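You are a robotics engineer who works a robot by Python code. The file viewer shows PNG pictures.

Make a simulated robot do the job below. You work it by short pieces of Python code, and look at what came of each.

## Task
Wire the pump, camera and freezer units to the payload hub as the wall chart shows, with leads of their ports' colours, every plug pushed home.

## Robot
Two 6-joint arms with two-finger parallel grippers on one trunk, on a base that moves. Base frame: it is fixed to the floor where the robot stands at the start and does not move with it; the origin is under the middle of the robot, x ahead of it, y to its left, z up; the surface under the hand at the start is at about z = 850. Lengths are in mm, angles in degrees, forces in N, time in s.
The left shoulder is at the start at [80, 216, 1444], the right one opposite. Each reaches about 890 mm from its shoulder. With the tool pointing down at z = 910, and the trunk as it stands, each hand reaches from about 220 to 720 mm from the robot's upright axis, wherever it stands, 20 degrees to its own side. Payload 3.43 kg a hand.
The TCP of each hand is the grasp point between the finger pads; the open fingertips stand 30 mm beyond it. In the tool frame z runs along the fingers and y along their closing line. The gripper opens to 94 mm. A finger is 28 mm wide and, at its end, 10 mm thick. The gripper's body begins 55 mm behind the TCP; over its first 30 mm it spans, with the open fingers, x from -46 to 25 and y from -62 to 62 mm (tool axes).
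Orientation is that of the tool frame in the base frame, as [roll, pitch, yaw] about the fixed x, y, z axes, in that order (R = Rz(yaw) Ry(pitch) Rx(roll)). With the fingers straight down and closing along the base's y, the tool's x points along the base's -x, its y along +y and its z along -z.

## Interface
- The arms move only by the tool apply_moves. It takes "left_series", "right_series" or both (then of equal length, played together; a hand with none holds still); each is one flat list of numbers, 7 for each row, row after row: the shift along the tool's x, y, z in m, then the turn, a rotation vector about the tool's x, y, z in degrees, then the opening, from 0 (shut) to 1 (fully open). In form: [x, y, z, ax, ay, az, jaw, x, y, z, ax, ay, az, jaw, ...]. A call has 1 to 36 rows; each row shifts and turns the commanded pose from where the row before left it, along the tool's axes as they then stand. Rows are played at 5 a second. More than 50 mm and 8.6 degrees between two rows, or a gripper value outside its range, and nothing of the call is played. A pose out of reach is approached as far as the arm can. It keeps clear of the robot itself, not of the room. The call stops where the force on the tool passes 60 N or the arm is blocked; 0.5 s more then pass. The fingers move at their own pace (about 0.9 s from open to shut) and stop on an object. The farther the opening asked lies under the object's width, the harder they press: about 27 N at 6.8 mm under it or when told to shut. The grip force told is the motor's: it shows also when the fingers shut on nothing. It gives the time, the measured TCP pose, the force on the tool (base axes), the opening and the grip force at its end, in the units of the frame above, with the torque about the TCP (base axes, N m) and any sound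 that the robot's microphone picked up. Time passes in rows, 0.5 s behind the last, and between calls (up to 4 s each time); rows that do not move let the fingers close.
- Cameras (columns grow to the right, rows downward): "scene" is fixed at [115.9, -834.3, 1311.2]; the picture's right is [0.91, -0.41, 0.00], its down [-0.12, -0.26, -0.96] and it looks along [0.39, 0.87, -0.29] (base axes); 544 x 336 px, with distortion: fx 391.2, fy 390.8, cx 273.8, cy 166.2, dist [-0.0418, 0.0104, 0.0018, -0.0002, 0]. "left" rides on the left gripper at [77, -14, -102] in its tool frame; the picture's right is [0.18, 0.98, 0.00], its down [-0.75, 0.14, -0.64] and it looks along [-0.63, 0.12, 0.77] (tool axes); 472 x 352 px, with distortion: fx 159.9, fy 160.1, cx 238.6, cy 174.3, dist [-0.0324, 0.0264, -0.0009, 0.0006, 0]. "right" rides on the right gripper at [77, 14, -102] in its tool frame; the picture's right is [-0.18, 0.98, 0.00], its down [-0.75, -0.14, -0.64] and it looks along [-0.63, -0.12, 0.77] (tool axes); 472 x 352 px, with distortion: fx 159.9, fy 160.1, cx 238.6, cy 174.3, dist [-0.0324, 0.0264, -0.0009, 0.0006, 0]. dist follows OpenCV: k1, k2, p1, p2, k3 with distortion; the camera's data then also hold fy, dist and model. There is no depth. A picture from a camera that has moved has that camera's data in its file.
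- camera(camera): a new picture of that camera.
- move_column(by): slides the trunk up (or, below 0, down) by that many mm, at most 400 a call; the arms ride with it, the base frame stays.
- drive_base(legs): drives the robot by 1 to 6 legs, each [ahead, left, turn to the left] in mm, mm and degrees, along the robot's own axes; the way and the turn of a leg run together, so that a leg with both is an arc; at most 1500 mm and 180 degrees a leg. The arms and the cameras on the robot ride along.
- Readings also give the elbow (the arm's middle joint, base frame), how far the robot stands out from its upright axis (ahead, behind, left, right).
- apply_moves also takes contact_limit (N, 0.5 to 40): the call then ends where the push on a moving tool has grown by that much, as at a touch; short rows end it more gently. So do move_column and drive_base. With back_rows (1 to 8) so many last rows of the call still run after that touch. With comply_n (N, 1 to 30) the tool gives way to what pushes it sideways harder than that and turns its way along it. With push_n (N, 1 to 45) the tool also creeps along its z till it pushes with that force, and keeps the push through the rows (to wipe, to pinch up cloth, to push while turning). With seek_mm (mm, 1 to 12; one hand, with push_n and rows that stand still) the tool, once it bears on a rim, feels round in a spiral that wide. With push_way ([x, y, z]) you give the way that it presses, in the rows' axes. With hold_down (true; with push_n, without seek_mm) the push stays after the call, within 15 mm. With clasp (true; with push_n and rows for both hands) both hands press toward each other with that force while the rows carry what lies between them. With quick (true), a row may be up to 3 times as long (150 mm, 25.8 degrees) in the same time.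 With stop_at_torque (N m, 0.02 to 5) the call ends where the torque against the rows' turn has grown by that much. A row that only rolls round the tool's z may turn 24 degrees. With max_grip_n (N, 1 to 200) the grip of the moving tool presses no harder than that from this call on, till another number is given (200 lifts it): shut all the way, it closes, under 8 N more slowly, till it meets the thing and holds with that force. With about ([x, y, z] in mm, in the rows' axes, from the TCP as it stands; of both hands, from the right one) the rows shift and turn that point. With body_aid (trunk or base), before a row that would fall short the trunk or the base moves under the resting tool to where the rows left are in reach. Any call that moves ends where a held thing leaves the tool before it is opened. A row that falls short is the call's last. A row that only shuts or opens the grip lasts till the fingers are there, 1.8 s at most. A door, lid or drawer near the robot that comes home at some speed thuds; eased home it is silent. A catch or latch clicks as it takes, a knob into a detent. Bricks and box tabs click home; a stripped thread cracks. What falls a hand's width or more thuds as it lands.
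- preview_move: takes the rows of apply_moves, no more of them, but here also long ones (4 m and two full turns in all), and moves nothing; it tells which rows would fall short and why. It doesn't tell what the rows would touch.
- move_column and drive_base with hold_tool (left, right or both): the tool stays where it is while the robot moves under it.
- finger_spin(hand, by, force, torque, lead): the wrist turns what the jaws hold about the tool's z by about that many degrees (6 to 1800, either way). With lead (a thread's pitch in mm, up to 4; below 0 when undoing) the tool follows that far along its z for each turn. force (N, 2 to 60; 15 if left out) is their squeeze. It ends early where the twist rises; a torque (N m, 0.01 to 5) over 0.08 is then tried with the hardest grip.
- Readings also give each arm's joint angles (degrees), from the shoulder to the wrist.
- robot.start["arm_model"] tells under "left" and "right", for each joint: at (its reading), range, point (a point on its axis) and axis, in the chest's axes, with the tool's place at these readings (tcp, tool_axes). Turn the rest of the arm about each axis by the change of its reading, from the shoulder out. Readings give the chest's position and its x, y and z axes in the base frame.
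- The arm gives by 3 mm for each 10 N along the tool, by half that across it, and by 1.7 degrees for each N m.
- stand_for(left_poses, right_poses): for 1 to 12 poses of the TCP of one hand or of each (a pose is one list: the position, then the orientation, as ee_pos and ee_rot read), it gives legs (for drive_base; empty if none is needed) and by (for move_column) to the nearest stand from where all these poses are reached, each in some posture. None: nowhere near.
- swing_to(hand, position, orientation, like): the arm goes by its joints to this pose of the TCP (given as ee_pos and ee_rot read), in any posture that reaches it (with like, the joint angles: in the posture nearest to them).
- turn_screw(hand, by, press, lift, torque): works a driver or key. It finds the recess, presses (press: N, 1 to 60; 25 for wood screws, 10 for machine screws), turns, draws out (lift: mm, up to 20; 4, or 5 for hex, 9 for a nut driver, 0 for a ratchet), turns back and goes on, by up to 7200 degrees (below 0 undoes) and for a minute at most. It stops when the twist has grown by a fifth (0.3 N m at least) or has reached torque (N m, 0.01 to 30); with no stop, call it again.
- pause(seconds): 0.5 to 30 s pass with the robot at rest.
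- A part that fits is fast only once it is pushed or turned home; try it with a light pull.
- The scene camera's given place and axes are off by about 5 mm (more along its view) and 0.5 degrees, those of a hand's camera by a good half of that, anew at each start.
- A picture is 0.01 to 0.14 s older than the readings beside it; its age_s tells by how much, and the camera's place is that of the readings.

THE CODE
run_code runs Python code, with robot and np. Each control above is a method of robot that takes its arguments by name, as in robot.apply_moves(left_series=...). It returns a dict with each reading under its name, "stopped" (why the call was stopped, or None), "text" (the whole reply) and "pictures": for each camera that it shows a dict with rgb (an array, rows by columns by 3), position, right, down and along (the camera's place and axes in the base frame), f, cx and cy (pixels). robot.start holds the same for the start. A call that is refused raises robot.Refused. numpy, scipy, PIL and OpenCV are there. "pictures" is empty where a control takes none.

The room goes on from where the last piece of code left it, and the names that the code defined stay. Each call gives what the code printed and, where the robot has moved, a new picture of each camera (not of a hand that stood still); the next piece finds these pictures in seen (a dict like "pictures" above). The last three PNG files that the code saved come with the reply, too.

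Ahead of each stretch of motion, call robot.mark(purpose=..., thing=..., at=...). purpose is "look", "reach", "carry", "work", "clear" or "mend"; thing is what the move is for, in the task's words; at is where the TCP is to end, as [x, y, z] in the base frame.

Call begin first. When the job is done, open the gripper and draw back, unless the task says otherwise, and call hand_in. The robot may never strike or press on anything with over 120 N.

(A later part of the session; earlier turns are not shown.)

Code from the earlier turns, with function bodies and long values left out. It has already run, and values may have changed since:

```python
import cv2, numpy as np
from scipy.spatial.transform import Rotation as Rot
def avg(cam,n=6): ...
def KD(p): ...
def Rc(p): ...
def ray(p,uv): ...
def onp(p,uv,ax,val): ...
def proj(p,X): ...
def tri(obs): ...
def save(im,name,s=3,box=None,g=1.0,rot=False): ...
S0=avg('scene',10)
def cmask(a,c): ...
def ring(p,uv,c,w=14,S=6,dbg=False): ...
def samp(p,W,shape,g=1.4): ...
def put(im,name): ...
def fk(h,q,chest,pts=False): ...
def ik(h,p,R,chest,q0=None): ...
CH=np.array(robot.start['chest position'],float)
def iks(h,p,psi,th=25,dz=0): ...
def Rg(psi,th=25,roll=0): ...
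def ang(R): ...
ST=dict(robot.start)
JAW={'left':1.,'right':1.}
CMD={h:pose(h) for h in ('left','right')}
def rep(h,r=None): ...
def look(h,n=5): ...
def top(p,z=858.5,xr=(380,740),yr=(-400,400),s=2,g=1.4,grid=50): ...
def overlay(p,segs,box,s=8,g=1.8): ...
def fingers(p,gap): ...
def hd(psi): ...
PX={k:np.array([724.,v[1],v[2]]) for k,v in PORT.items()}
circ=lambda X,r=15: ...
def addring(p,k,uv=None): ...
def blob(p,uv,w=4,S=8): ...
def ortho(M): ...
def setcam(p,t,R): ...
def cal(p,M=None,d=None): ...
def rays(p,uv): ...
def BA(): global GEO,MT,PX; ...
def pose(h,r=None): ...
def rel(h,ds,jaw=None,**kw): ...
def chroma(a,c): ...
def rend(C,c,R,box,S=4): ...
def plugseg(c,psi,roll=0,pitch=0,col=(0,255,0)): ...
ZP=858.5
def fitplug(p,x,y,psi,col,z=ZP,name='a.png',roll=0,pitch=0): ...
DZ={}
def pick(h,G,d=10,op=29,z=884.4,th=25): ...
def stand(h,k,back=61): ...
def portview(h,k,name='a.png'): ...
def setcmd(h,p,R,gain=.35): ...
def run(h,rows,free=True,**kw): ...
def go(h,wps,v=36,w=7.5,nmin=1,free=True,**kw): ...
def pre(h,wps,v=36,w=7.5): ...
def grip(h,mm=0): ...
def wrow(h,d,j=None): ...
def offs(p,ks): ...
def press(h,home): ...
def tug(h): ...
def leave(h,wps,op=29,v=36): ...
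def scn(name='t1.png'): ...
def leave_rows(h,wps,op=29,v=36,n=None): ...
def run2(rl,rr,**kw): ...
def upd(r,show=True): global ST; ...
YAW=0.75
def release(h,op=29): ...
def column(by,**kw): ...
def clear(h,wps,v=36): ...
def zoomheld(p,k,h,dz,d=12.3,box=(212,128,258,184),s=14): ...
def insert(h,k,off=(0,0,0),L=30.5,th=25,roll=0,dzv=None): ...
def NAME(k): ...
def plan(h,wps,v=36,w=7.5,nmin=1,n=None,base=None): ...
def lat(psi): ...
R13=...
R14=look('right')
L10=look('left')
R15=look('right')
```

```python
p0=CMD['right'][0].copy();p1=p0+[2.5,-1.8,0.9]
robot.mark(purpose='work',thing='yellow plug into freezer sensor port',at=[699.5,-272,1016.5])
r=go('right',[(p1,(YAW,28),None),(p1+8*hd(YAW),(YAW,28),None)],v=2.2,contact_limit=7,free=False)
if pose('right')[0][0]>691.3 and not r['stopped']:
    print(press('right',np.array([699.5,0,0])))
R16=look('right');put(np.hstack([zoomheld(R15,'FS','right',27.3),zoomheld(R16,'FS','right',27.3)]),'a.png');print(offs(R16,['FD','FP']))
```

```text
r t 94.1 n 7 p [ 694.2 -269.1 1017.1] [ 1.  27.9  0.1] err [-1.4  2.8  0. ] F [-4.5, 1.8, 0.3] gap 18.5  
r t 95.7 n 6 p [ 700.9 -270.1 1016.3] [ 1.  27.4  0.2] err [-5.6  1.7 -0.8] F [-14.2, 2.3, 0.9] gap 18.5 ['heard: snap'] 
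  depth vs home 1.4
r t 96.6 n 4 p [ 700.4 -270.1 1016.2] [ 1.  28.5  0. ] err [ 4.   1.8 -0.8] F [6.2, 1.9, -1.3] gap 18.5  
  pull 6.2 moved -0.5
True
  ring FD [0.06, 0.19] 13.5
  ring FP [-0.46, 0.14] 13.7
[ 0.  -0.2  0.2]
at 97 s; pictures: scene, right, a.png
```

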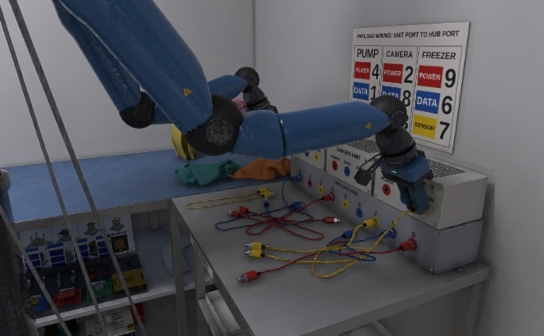

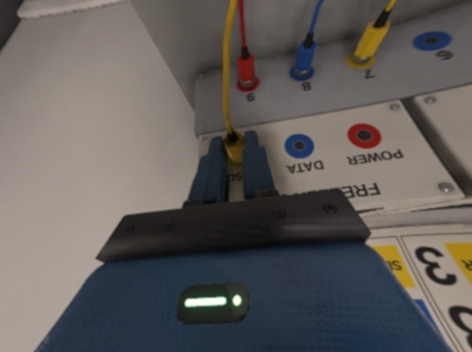

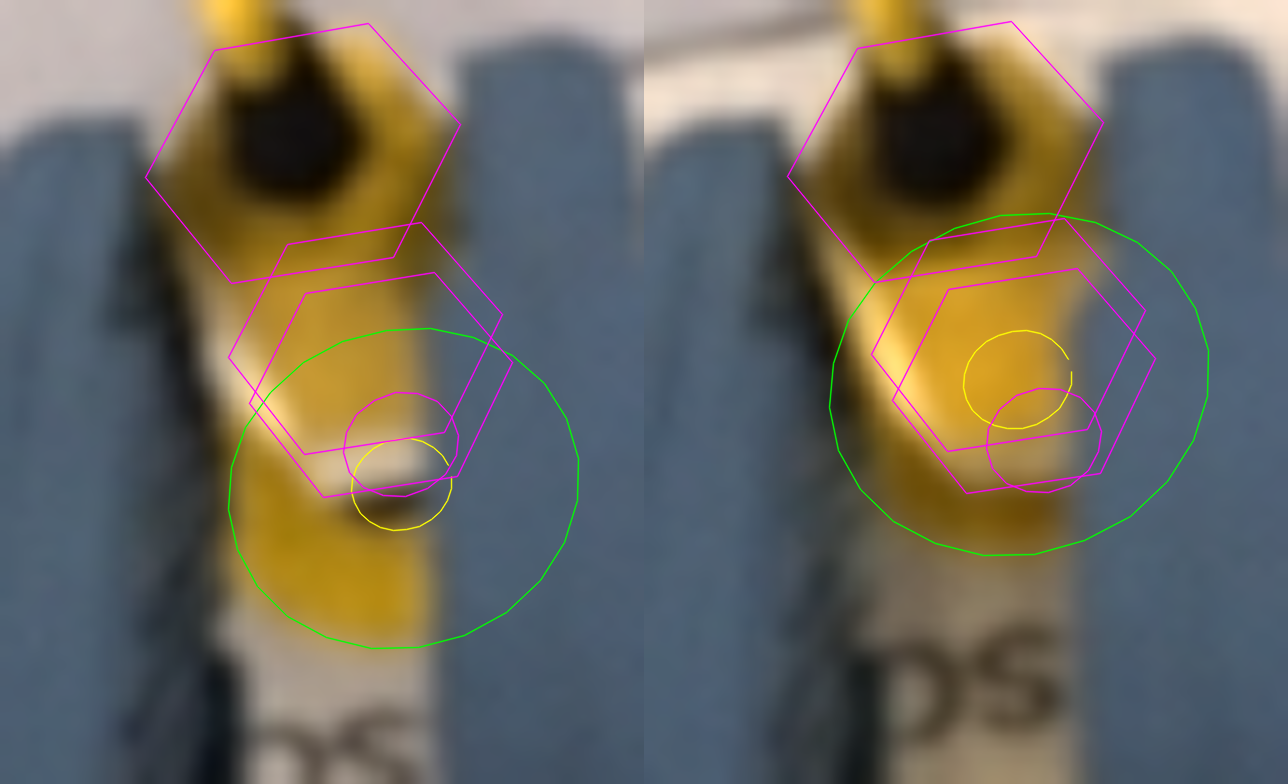

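```python
def run(h,rows,free=True,**kw):
    p,R=CMD[h];heard=[]
    for i in range(0,len(rows),36):
        r=upd(robot.apply_moves(**{h+'_series':[float(x) for x in np.ravel(rows[i:i+36])]},**kw))
        heard+=[l for l in r['text'].split('\n') if 'heard' in l]
        if r['stopped']:break
    tr=[(p,R)]
    for w in rows:
        for s in range(10): tr.append((p+R@w[:3]*100*(s+1),R@Rot.from_rotvec(w[3:6]*(s+1)/10,degrees=True).as_matrix()))
        p,R=tr[-1]
    JAW[h]=float(rows[-1][6]);pm,Rm=pose(h)
    print(h[0],'t',r['time'],'n',len(rows),'p',pm,ang(Rm),'err',pm-p,'F',r[h+'_force'],'gap',r[h+'_finger_gap'],heard or '',(r['stopped'] or '')[:90])
    if r['stopped']: CMD[h]=min(tr,key=lambda t:np.linalg.norm(t[0]-pm))
    else: setcmd(h,p,R,.35 if free else 0)
    r['heard']=heard;return r
def insert(h,k,off=(0,0,0),L=30.5,th=25):
    A=(YAW,th,0);home=PX[k]+off-L*hd(YAW)+[0,0,DZ[h]+1.0]
    robot.mark(purpose='work',thing=f'plug into port {NAME(k)}',at=[float(x) for x in home])
    go(h,[(home-16*hd(YAW),A,None)],v=12)
    r=go(h,[(home-4.5*hd(YAW),A,None)],v=2.4,contact_limit=8,free=False)
    if r['stopped'] and pose(h)[0][0]<home[0]-9: print('RIM?',pose(h)[0]-home);return False
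    return press(h,home)
Ga=fitplug(L10,624.4,104.3,21.5,'b',name=None);Gb=fitplug(L10,635,131,-4,'b',name=None)
for dz in (-40,-70,-100,-130):
  for th in (0,5,10):
    out=[]
    for p,psi in (((614,100,885),21.5),((614,100,925),21.5),((640,-100,1010),0),((712,-210,1016),0)):
        q,e=ik('right',np.array(p,float),Rg(psi,th),CH+[0,0,dz],[-20,40,40,0,-90,0]);out.append(str(q.round(0))+str(round(e)))
    print(dz,th,*out)
```

```text
plug [627.4 107.9  19.5] 0.0862
plug [634.2 133.6  -1.2] 0.0556
-40 0 [-31.  57.  12.   0. -68.   9.]8 [-31.  53.  28.   0. -81.   9.]0 [ -12.   39.   69.    0. -109.   12.]0 [ -0.  53.  44.   0. -97.   0.]0
-40 5 [-31.  51.  25.  -1. -71.  10.]0 [-31.  46.  41.  -1. -83.   9.]0 [ -12.   36.   75.   -1. -106.   12.]0 [ -0.  48.  53.  -0. -97.   0.]0
-40 10 [-31.  43.  39.  -2. -72.  10.]0 [-31.  41.  50.  -2. -82.  10.]0 [ -12.   33.   80.   -2. -103.   12.]0 [ -0.  44.  61.  -0. -95.   0.]0
-70 0 [-31.  56.  21.   0. -76.   9.]0 [-31.  50.  38.   0. -89.   9.]0 [ -12.   41.   72.    0. -113.   12.]0 [  -0.   54.   49.    0. -102.    0.]0
-70 5 [-31.  47.  38.  -1. -80.   9.]0 [-31.  45.  49.  -1. -89.   9.]0 [ -12.   38.   78.   -1. -111.   12.]0 [  -0.   49.   57.   -0. -101.    0.]0
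-70 10 [-31.  41.  48.  -2. -79.  10.]0 [-31.  41.  56.  -2. -87.  10.]0 [ -12.   35.   82.   -2. -108.   12.]0 [ -0.  45.  64.  -0. -99.   0.]0
-100 0 [-31.  51.  36.   0. -87.   9.]0 [-31.  50.  45.   0. -95.   9.]0 [ -12.   42.   74.    0. -115.   12.]9 [  -0.   55.   52.    0. -107.    0.]0
-100 5 [-31.  45.  46.  -1. -87.   9.]0 [-31.  45.  54.  -1. -94.   9.]0 [ -12.   40.   80.   -1. -115.   11.]0 [  -0.   51.   60.   -0. -106.    0.]0
-100 10 [-31.  41.  54.  -2. -85.  10.]0 [-31.  41.  61.  -2. -92.   9.]0 [ -12.   37.   85.   -2. -112.   11.]0 [  -0.   47.   67.   -0. -104.    0.]0
-130 0 [-31.  50.  43.   0. -93.   9.]0 [ -31.   50.   50.    0. -100.    9.]0 [ -12.   44.   75.    0. -115.   12.]25 [  -0.   56.   54.    0. -111.    0.]0
-130 5 [-31.  45.  52.  -1. -92.   9.]0 [-31.  46.  58.  -1. -99.   9.]0 [ -12.   41.   82.   -1. -115.   11.]15 [  -0.   52.   62.   -0. -109.    0.]0
-130 10 [-31.  41.  59.  -2. -91.   9.]0 [-31.  42.  65.  -2. -97.   9.]0 [ -12.   39.   87.   -2. -115.   11.]3 [  -0.   49.   69.   -0. -107.    0.]0
at 97 s; pictures: none, as the robot has not moved
```

```python
robot.mark(purpose='reach',thing='blue lead for freezer data, first plug',at=[614,101,885])
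W=[((686,-268,1048),(0,27),None),((630,-120,1058),(8,15),None),((610,98,1052),(21,3),25)]
pre('right',W);clear('right',W)
r=leave('right',W,op=30)
column(-125,hold_tool='left')
R17=look('right');save(R17,'r.png',3,g=1.5,rot=True)
put(top(cal(R17),xr=(540,720),yr=(0,240),s=6,g=1.6,grid=10),'t2.png')
Ga=fitplug(R17,625,105,21,'b',name='a.png');Gb=fitplug(R17,634.5,131,-3,'b',name=None)
```

```text
13 every row is in reach
clear face 58 table 203 rows 13
r t 100.7 n 15 p [ 612.    99.1 1050. ] [20.8  3.   0. ] err [ 2.   1.1 -2. ] F [0.2, -0.3, 0.1] gap 25.1  
left [ 615.2  255.2 1039.5] [ 615.3  255.3 1038.9]
right [611.4  99.1 926.3] [611.   98.7 926.3]
[0.1, -0.1, 1376.0] None
plug [627.7 106.3  20.4] 0.0789
plug [638.5 131.9  -1.2] 0.2931
at 103 s; pictures: scene, right, r.png, t2.png, a.png
```

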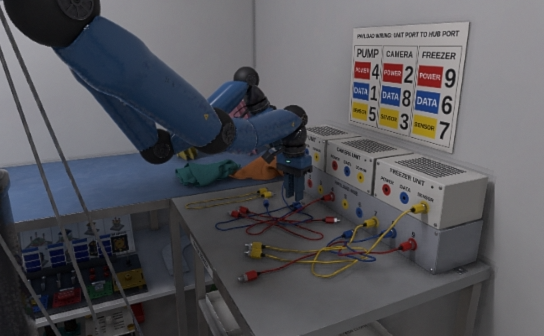

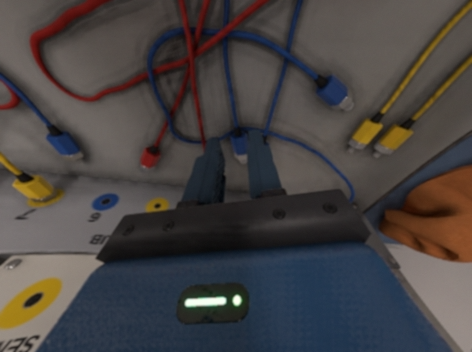

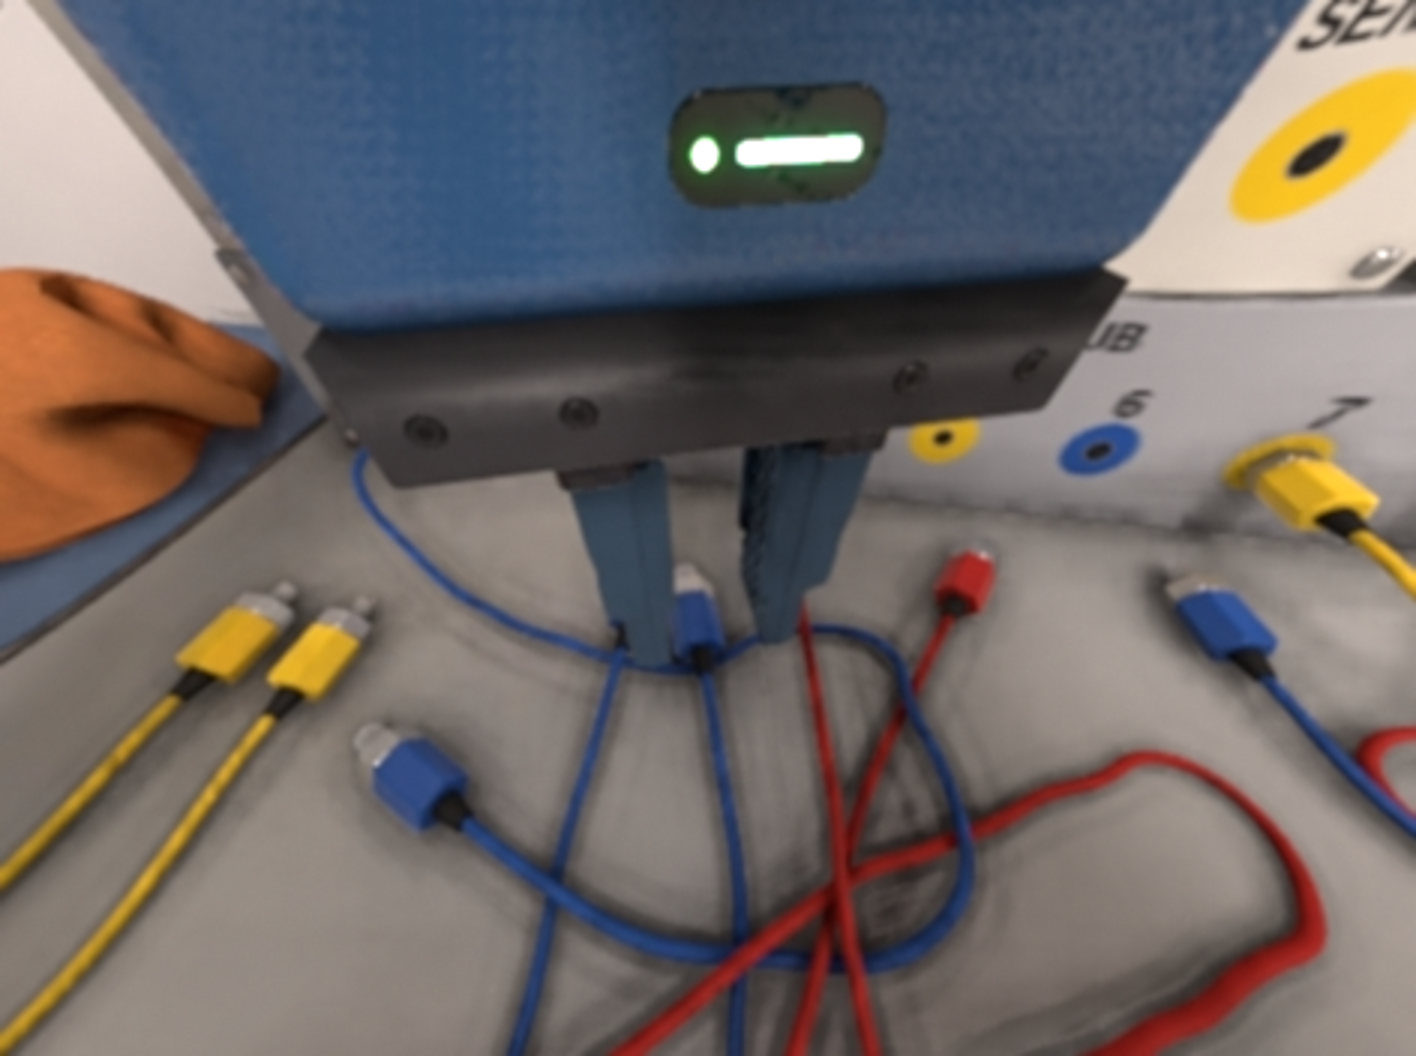

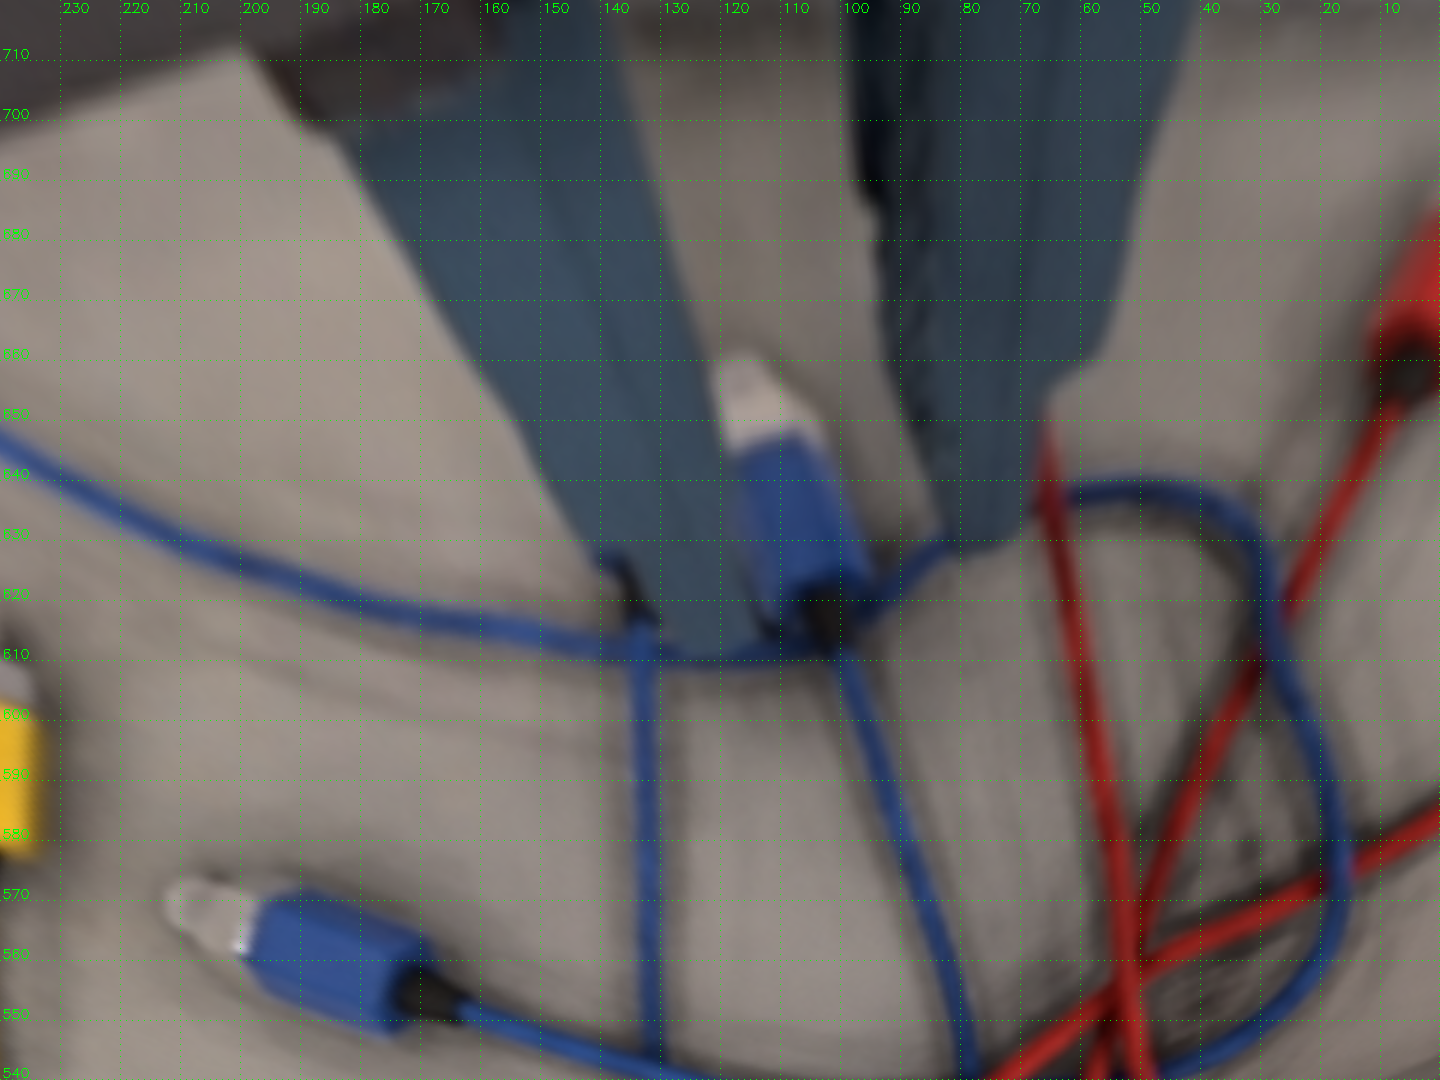

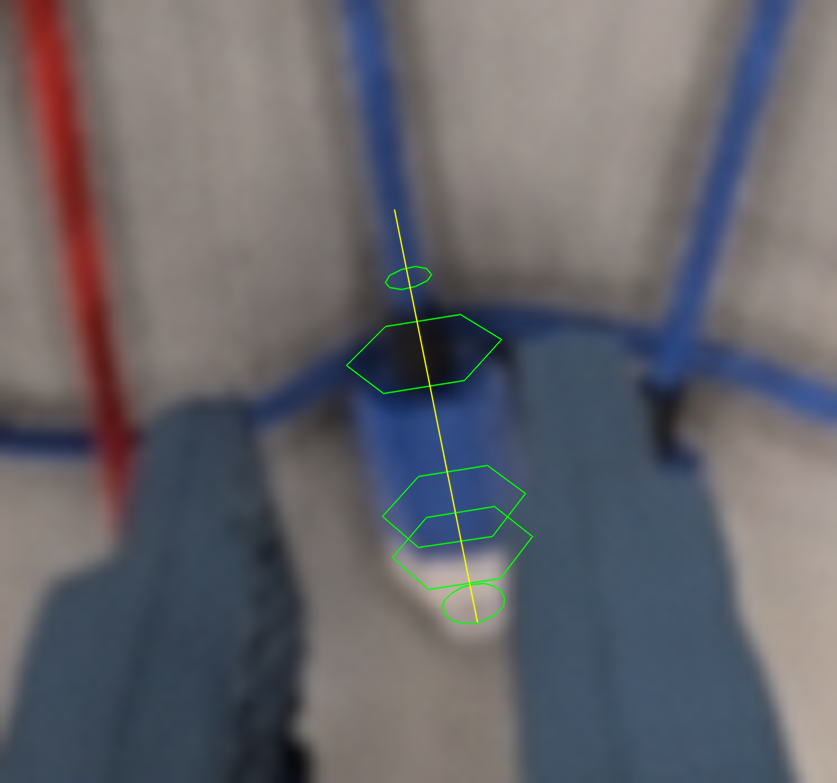

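```python
psi=20.5;c=np.array([630,107.2,0])-14.3*hd(psi)-0.5*lat(psi)
r=go('right',[(c+[0,0,903],(psi,3),25)],v=12)
r=go('right',[(c+[0,0,884.3],(psi,3),25)],v=3.5,contact_limit=4)
R18=look('right');put(overlay(cal(R18),plugseg(np.array([630,107.2,ZP]),psi),(170,70,320,190),9),'a.png')
```

```text
r t 104.4 n 4 p [618.1 101.8 901.9] [20.8  3.   0. ] err [ 1.3  0.1 -1.1] F [1.0, 0.2, 0.0] gap 25.1  
r t 106.1 n 7 p [616.4 100.7 884.2] [20.8  2.9  0. ] err [-0.4 -1.1 -0.1] F [0.5, 0.0, 0.6] gap 25.1
at 106 s; pictures: scene, right, a.png
```

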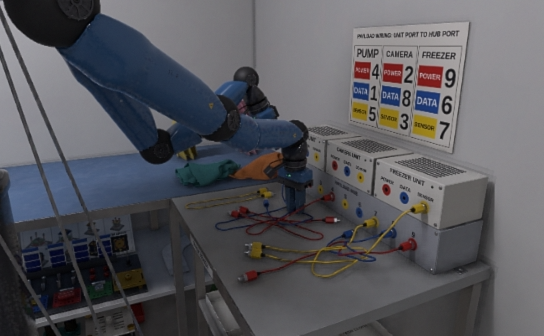

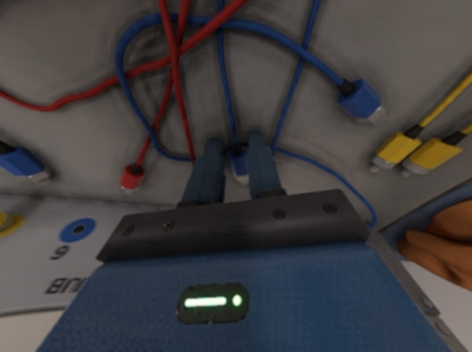

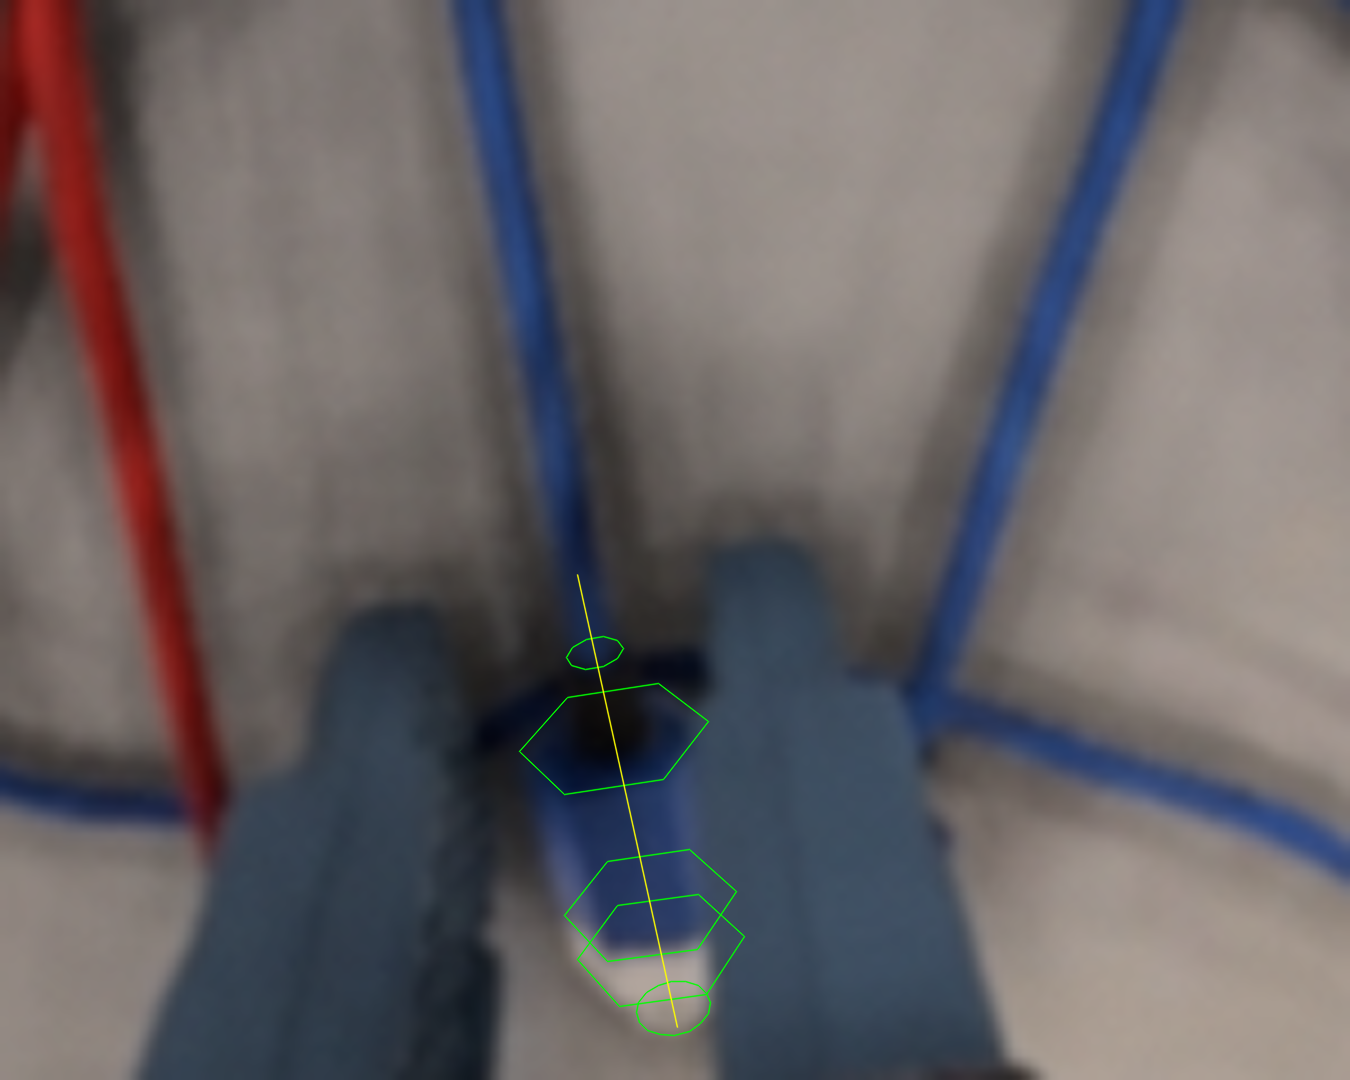

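```python
z1=pose('right')[0][2];grip('right');DZ['right']=(z1+pose('right')[0][2]+884.3)/3-ZP;print(DZ)
R19=look('right')
if 15<ST['right_finger_gap']<20.5:
    robot.mark(purpose='carry',thing='blue lead, plug for freezer data',at=list(stand('right','FD',33)))
    W=[((619,97,915),(18,3),None),((622,40,950),(8,3),None),((625,-70,985),(0,3),None)]
    r=go('right',W,v=26)
S6=scn();R20=look('right');save(R20,'r.png',3,g=1.5,rot=True)
put(np.hstack([overlay(R19,[],(205,120,270,195),10,2.5),overlay(R20,[],(205,120,270,195),10,2.5)]),'a.png')
```

```text
r t 106.9 n 1 p [616.5 100.9 884.2] [20.5  2.8  0.1] err [-0.1 -0.5 -0. ] F [-0.3, -0.1, 0.3] gap 18.2  
{'left': np.float64(26.65068399787458), 'right': np.float64(25.762643287671267)}
r t 109.2 n 10 p [623.6 -69.4 983.7] [0.1 3.2 0.1] err [-1.4  0.6 -1.3] F [-0.3, 0.8, -0.1] gap 18.2
at 113 s; pictures: scene, right, t1.png, r.png, a.png
```

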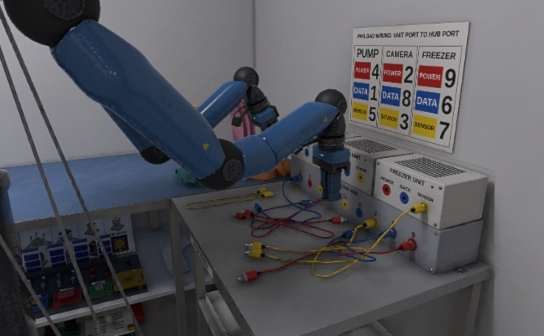

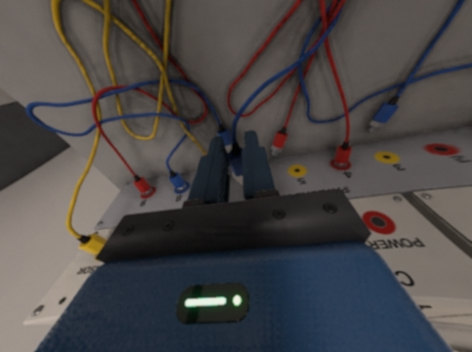

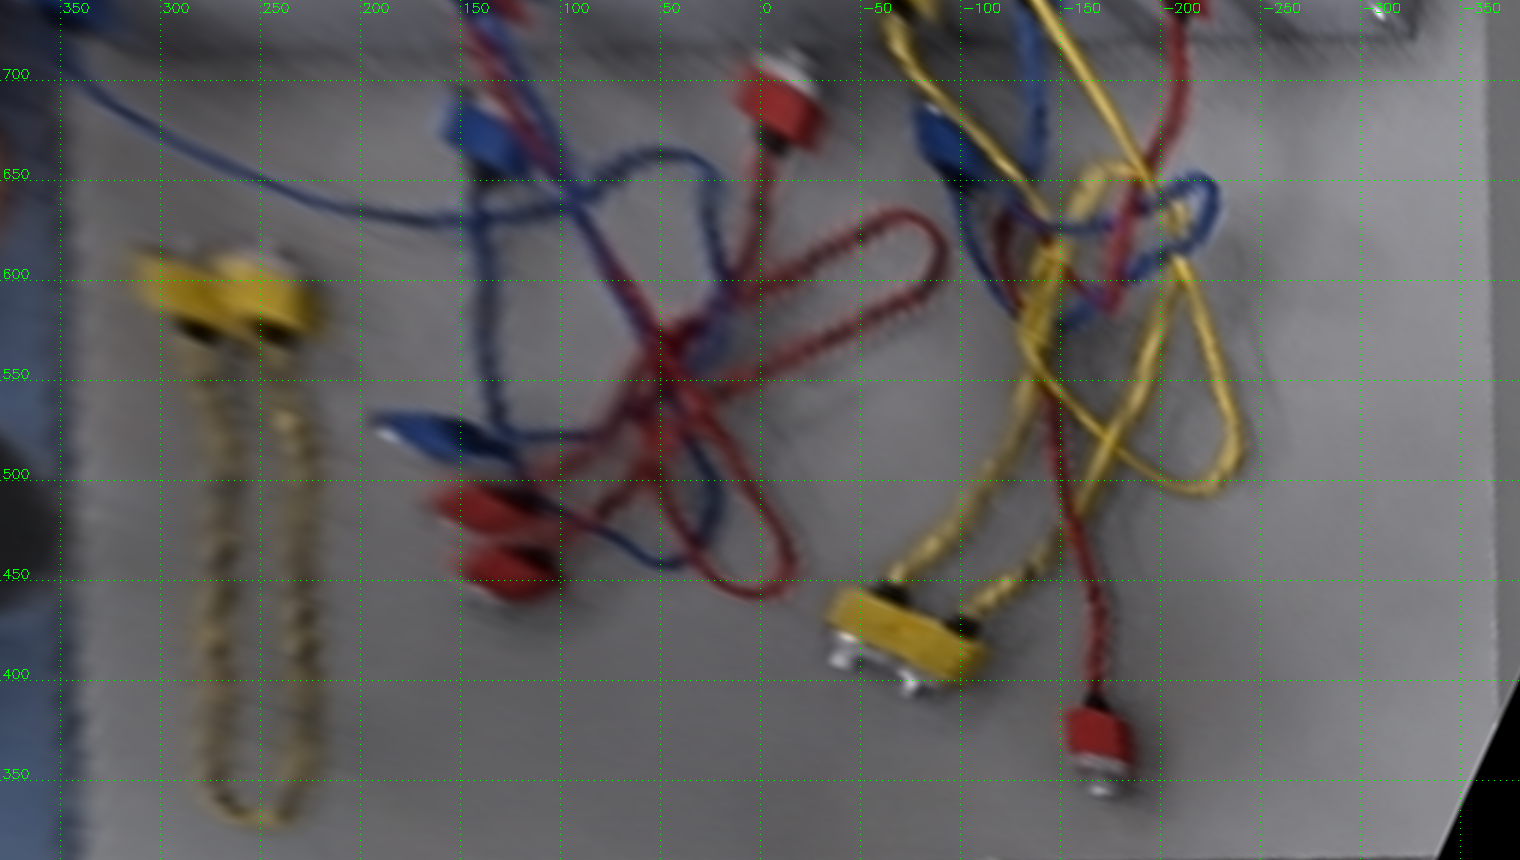

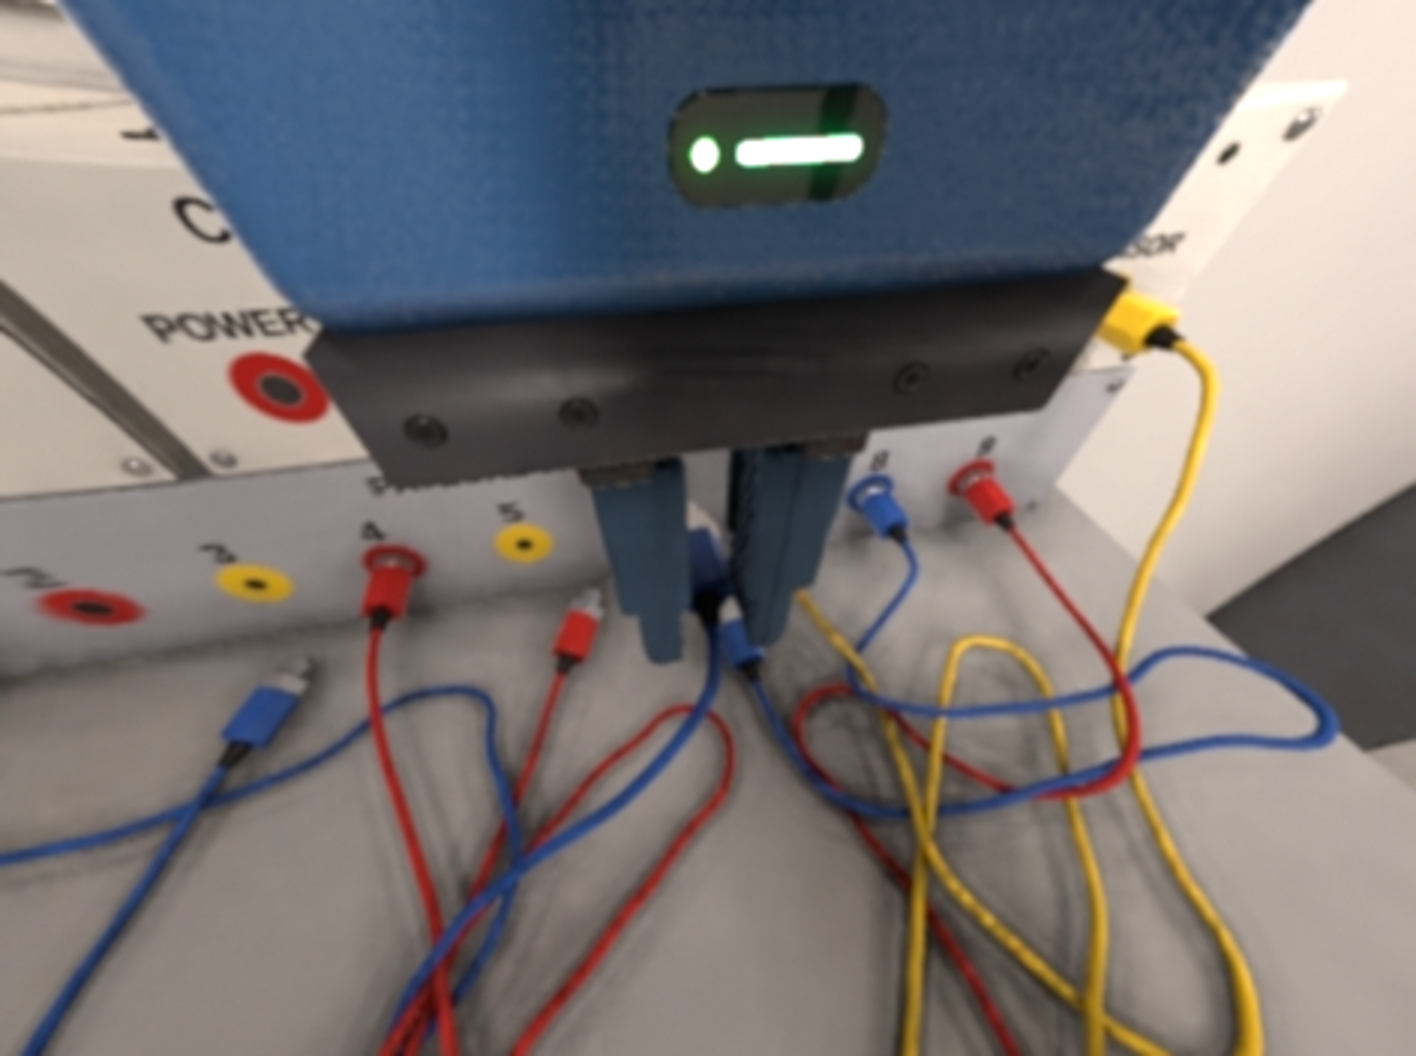

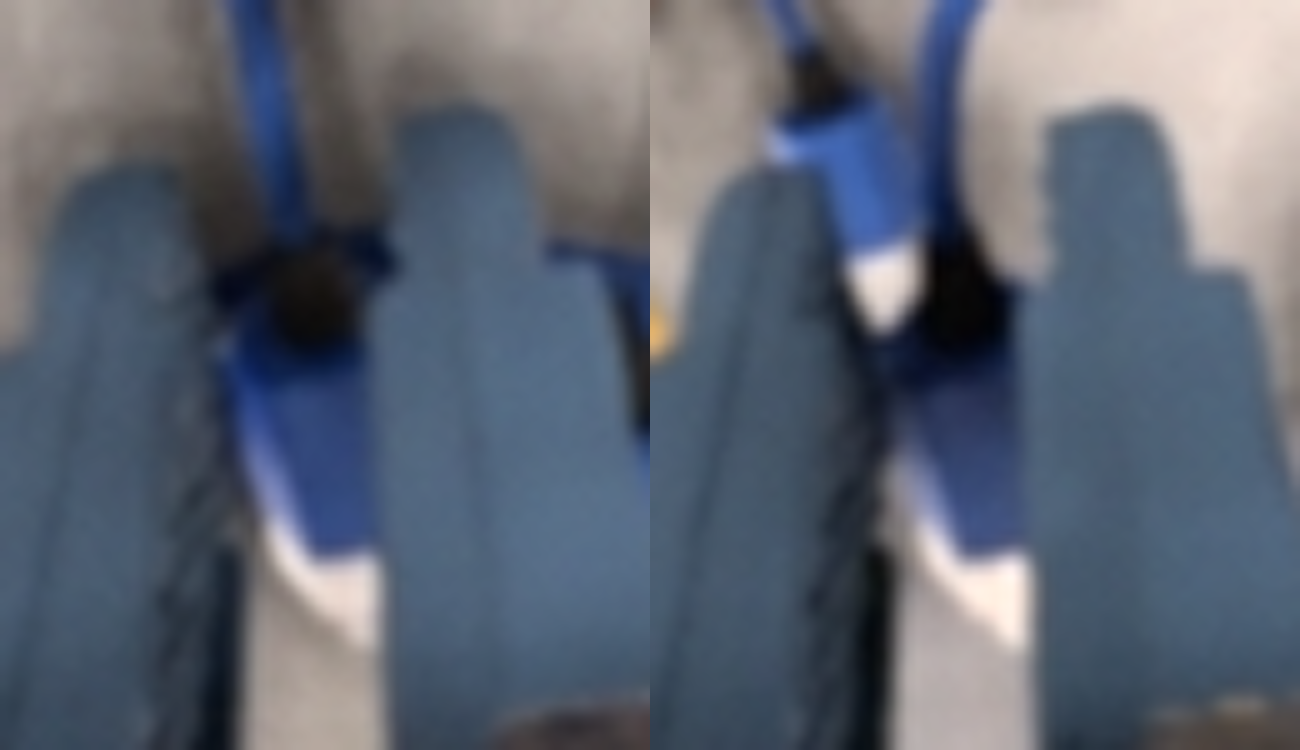

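```python
W=[((645,-160,1008),(0,3),None),(stand('right','FD',54)+[0,0,1],(YAW,3),None)]
pre('right',W);clear('right',W)
r=go('right',W,v=24)
R21=portview('right','FD');print(offs(R21,['FP']));S7=scn()
put(zoomheld(R21,'FD','right',DZ['right'],14.5,box=(205,130,330,205),s=10),'a.png')
```

```text
6 every row is in reach
clear face 30 table 191 rows 6
r t 115.0 n 8 p [ 677.1 -209.4 1015.6] [ 0.6  2.8 -0.2] err [ 1.3  1.  -0.3] F [0.5, -0.3, -0.1] gap 18.2  
  ring FP [-0.15, 0.51] 13.8
[ 0.  -0.1  0.5]
at 115 s; pictures: scene, right, t1.png, a.png
```

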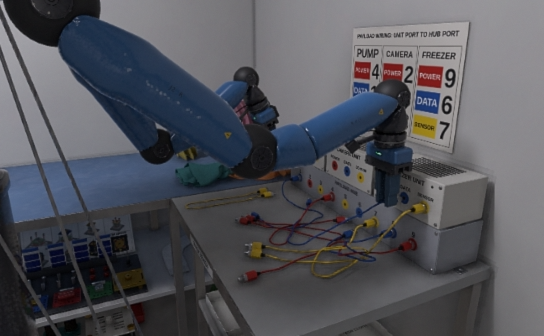

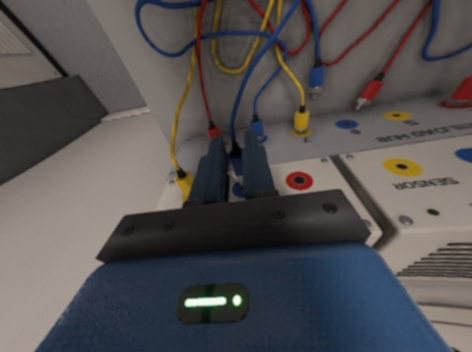

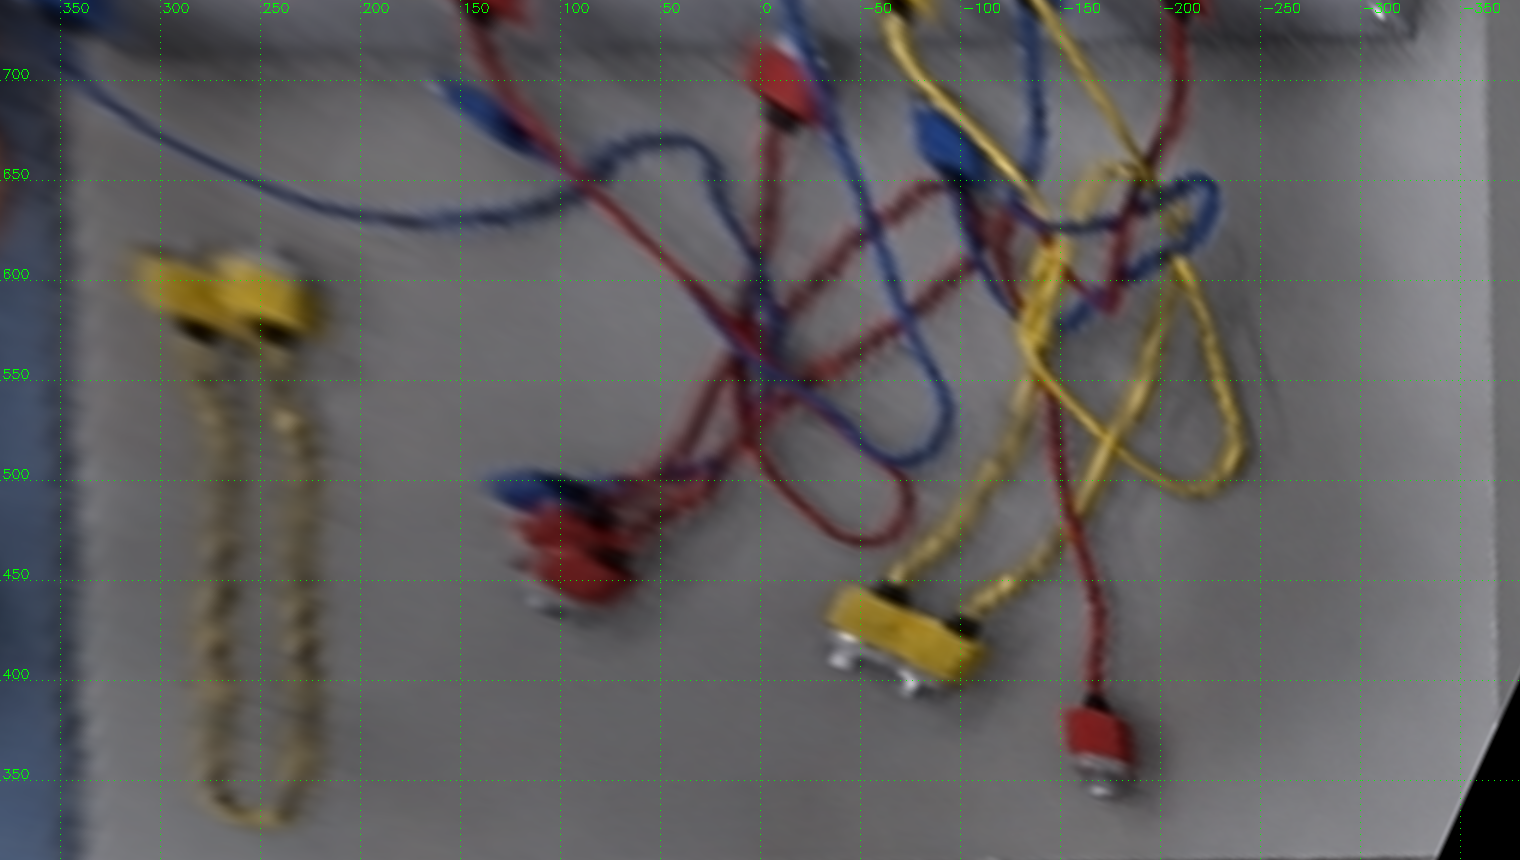

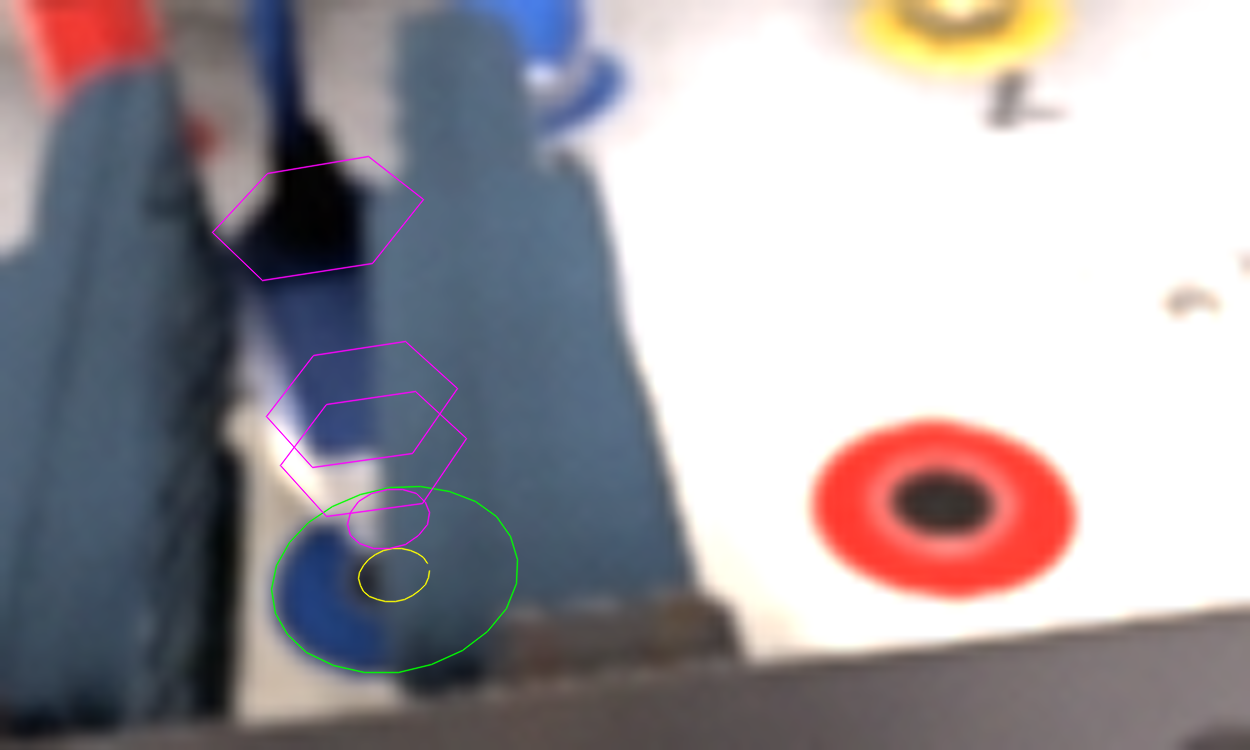

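```python
ztop=onp(cal(S0),(280+988/6-.5,10+1055/6-.5),0,731);print('unit top corner',ztop)
if ztop[2]<1060:
    print(insert('right','FD',np.array([0,-.2,.2]),L=32.5,th=3))
S8=scn();save(S8,'s.png',8,(215,180,395,280),1.6)
L11=look('left');save(L11,'l.png',3,g=1.7,rot=True)
```

```text
unit top corner [ 731.  -314.7 1052.5]
r t 115.7 n 2 p [ 681.8 -209.  1016.8] [ 0.6  2.8 -0.2] err [0.6 1.6 0.6] F [1.1, 0.7, -0.8] gap 18.2  
r t 117.3 n 6 p [ 690.1 -210.1 1016.6] [0.6 2.9 0. ] err [-2.6  0.3  0.4] F [-5.8, 0.5, -0.7] gap 18.2  
r t 119.1 n 7 p [ 696.1 -210.  1016.8] [0.7 2.  0.1] err [-8.2  0.3  0.7] F [-17.9, 0.9, -0.9] gap 18.2 ['heard: snap'] 
  depth vs home -1.2
r t 120.0 n 4 p [ 694.9 -209.5 1014.8] [0.7 3.5 0. ] err [ 3.3  1.  -1.4] F [6.4, -1.4, -1.3] gap 18.2  
  pull 6.4 moved -1.2
True
at 120 s; pictures: scene, right, t1.png, s.png, l.png
```

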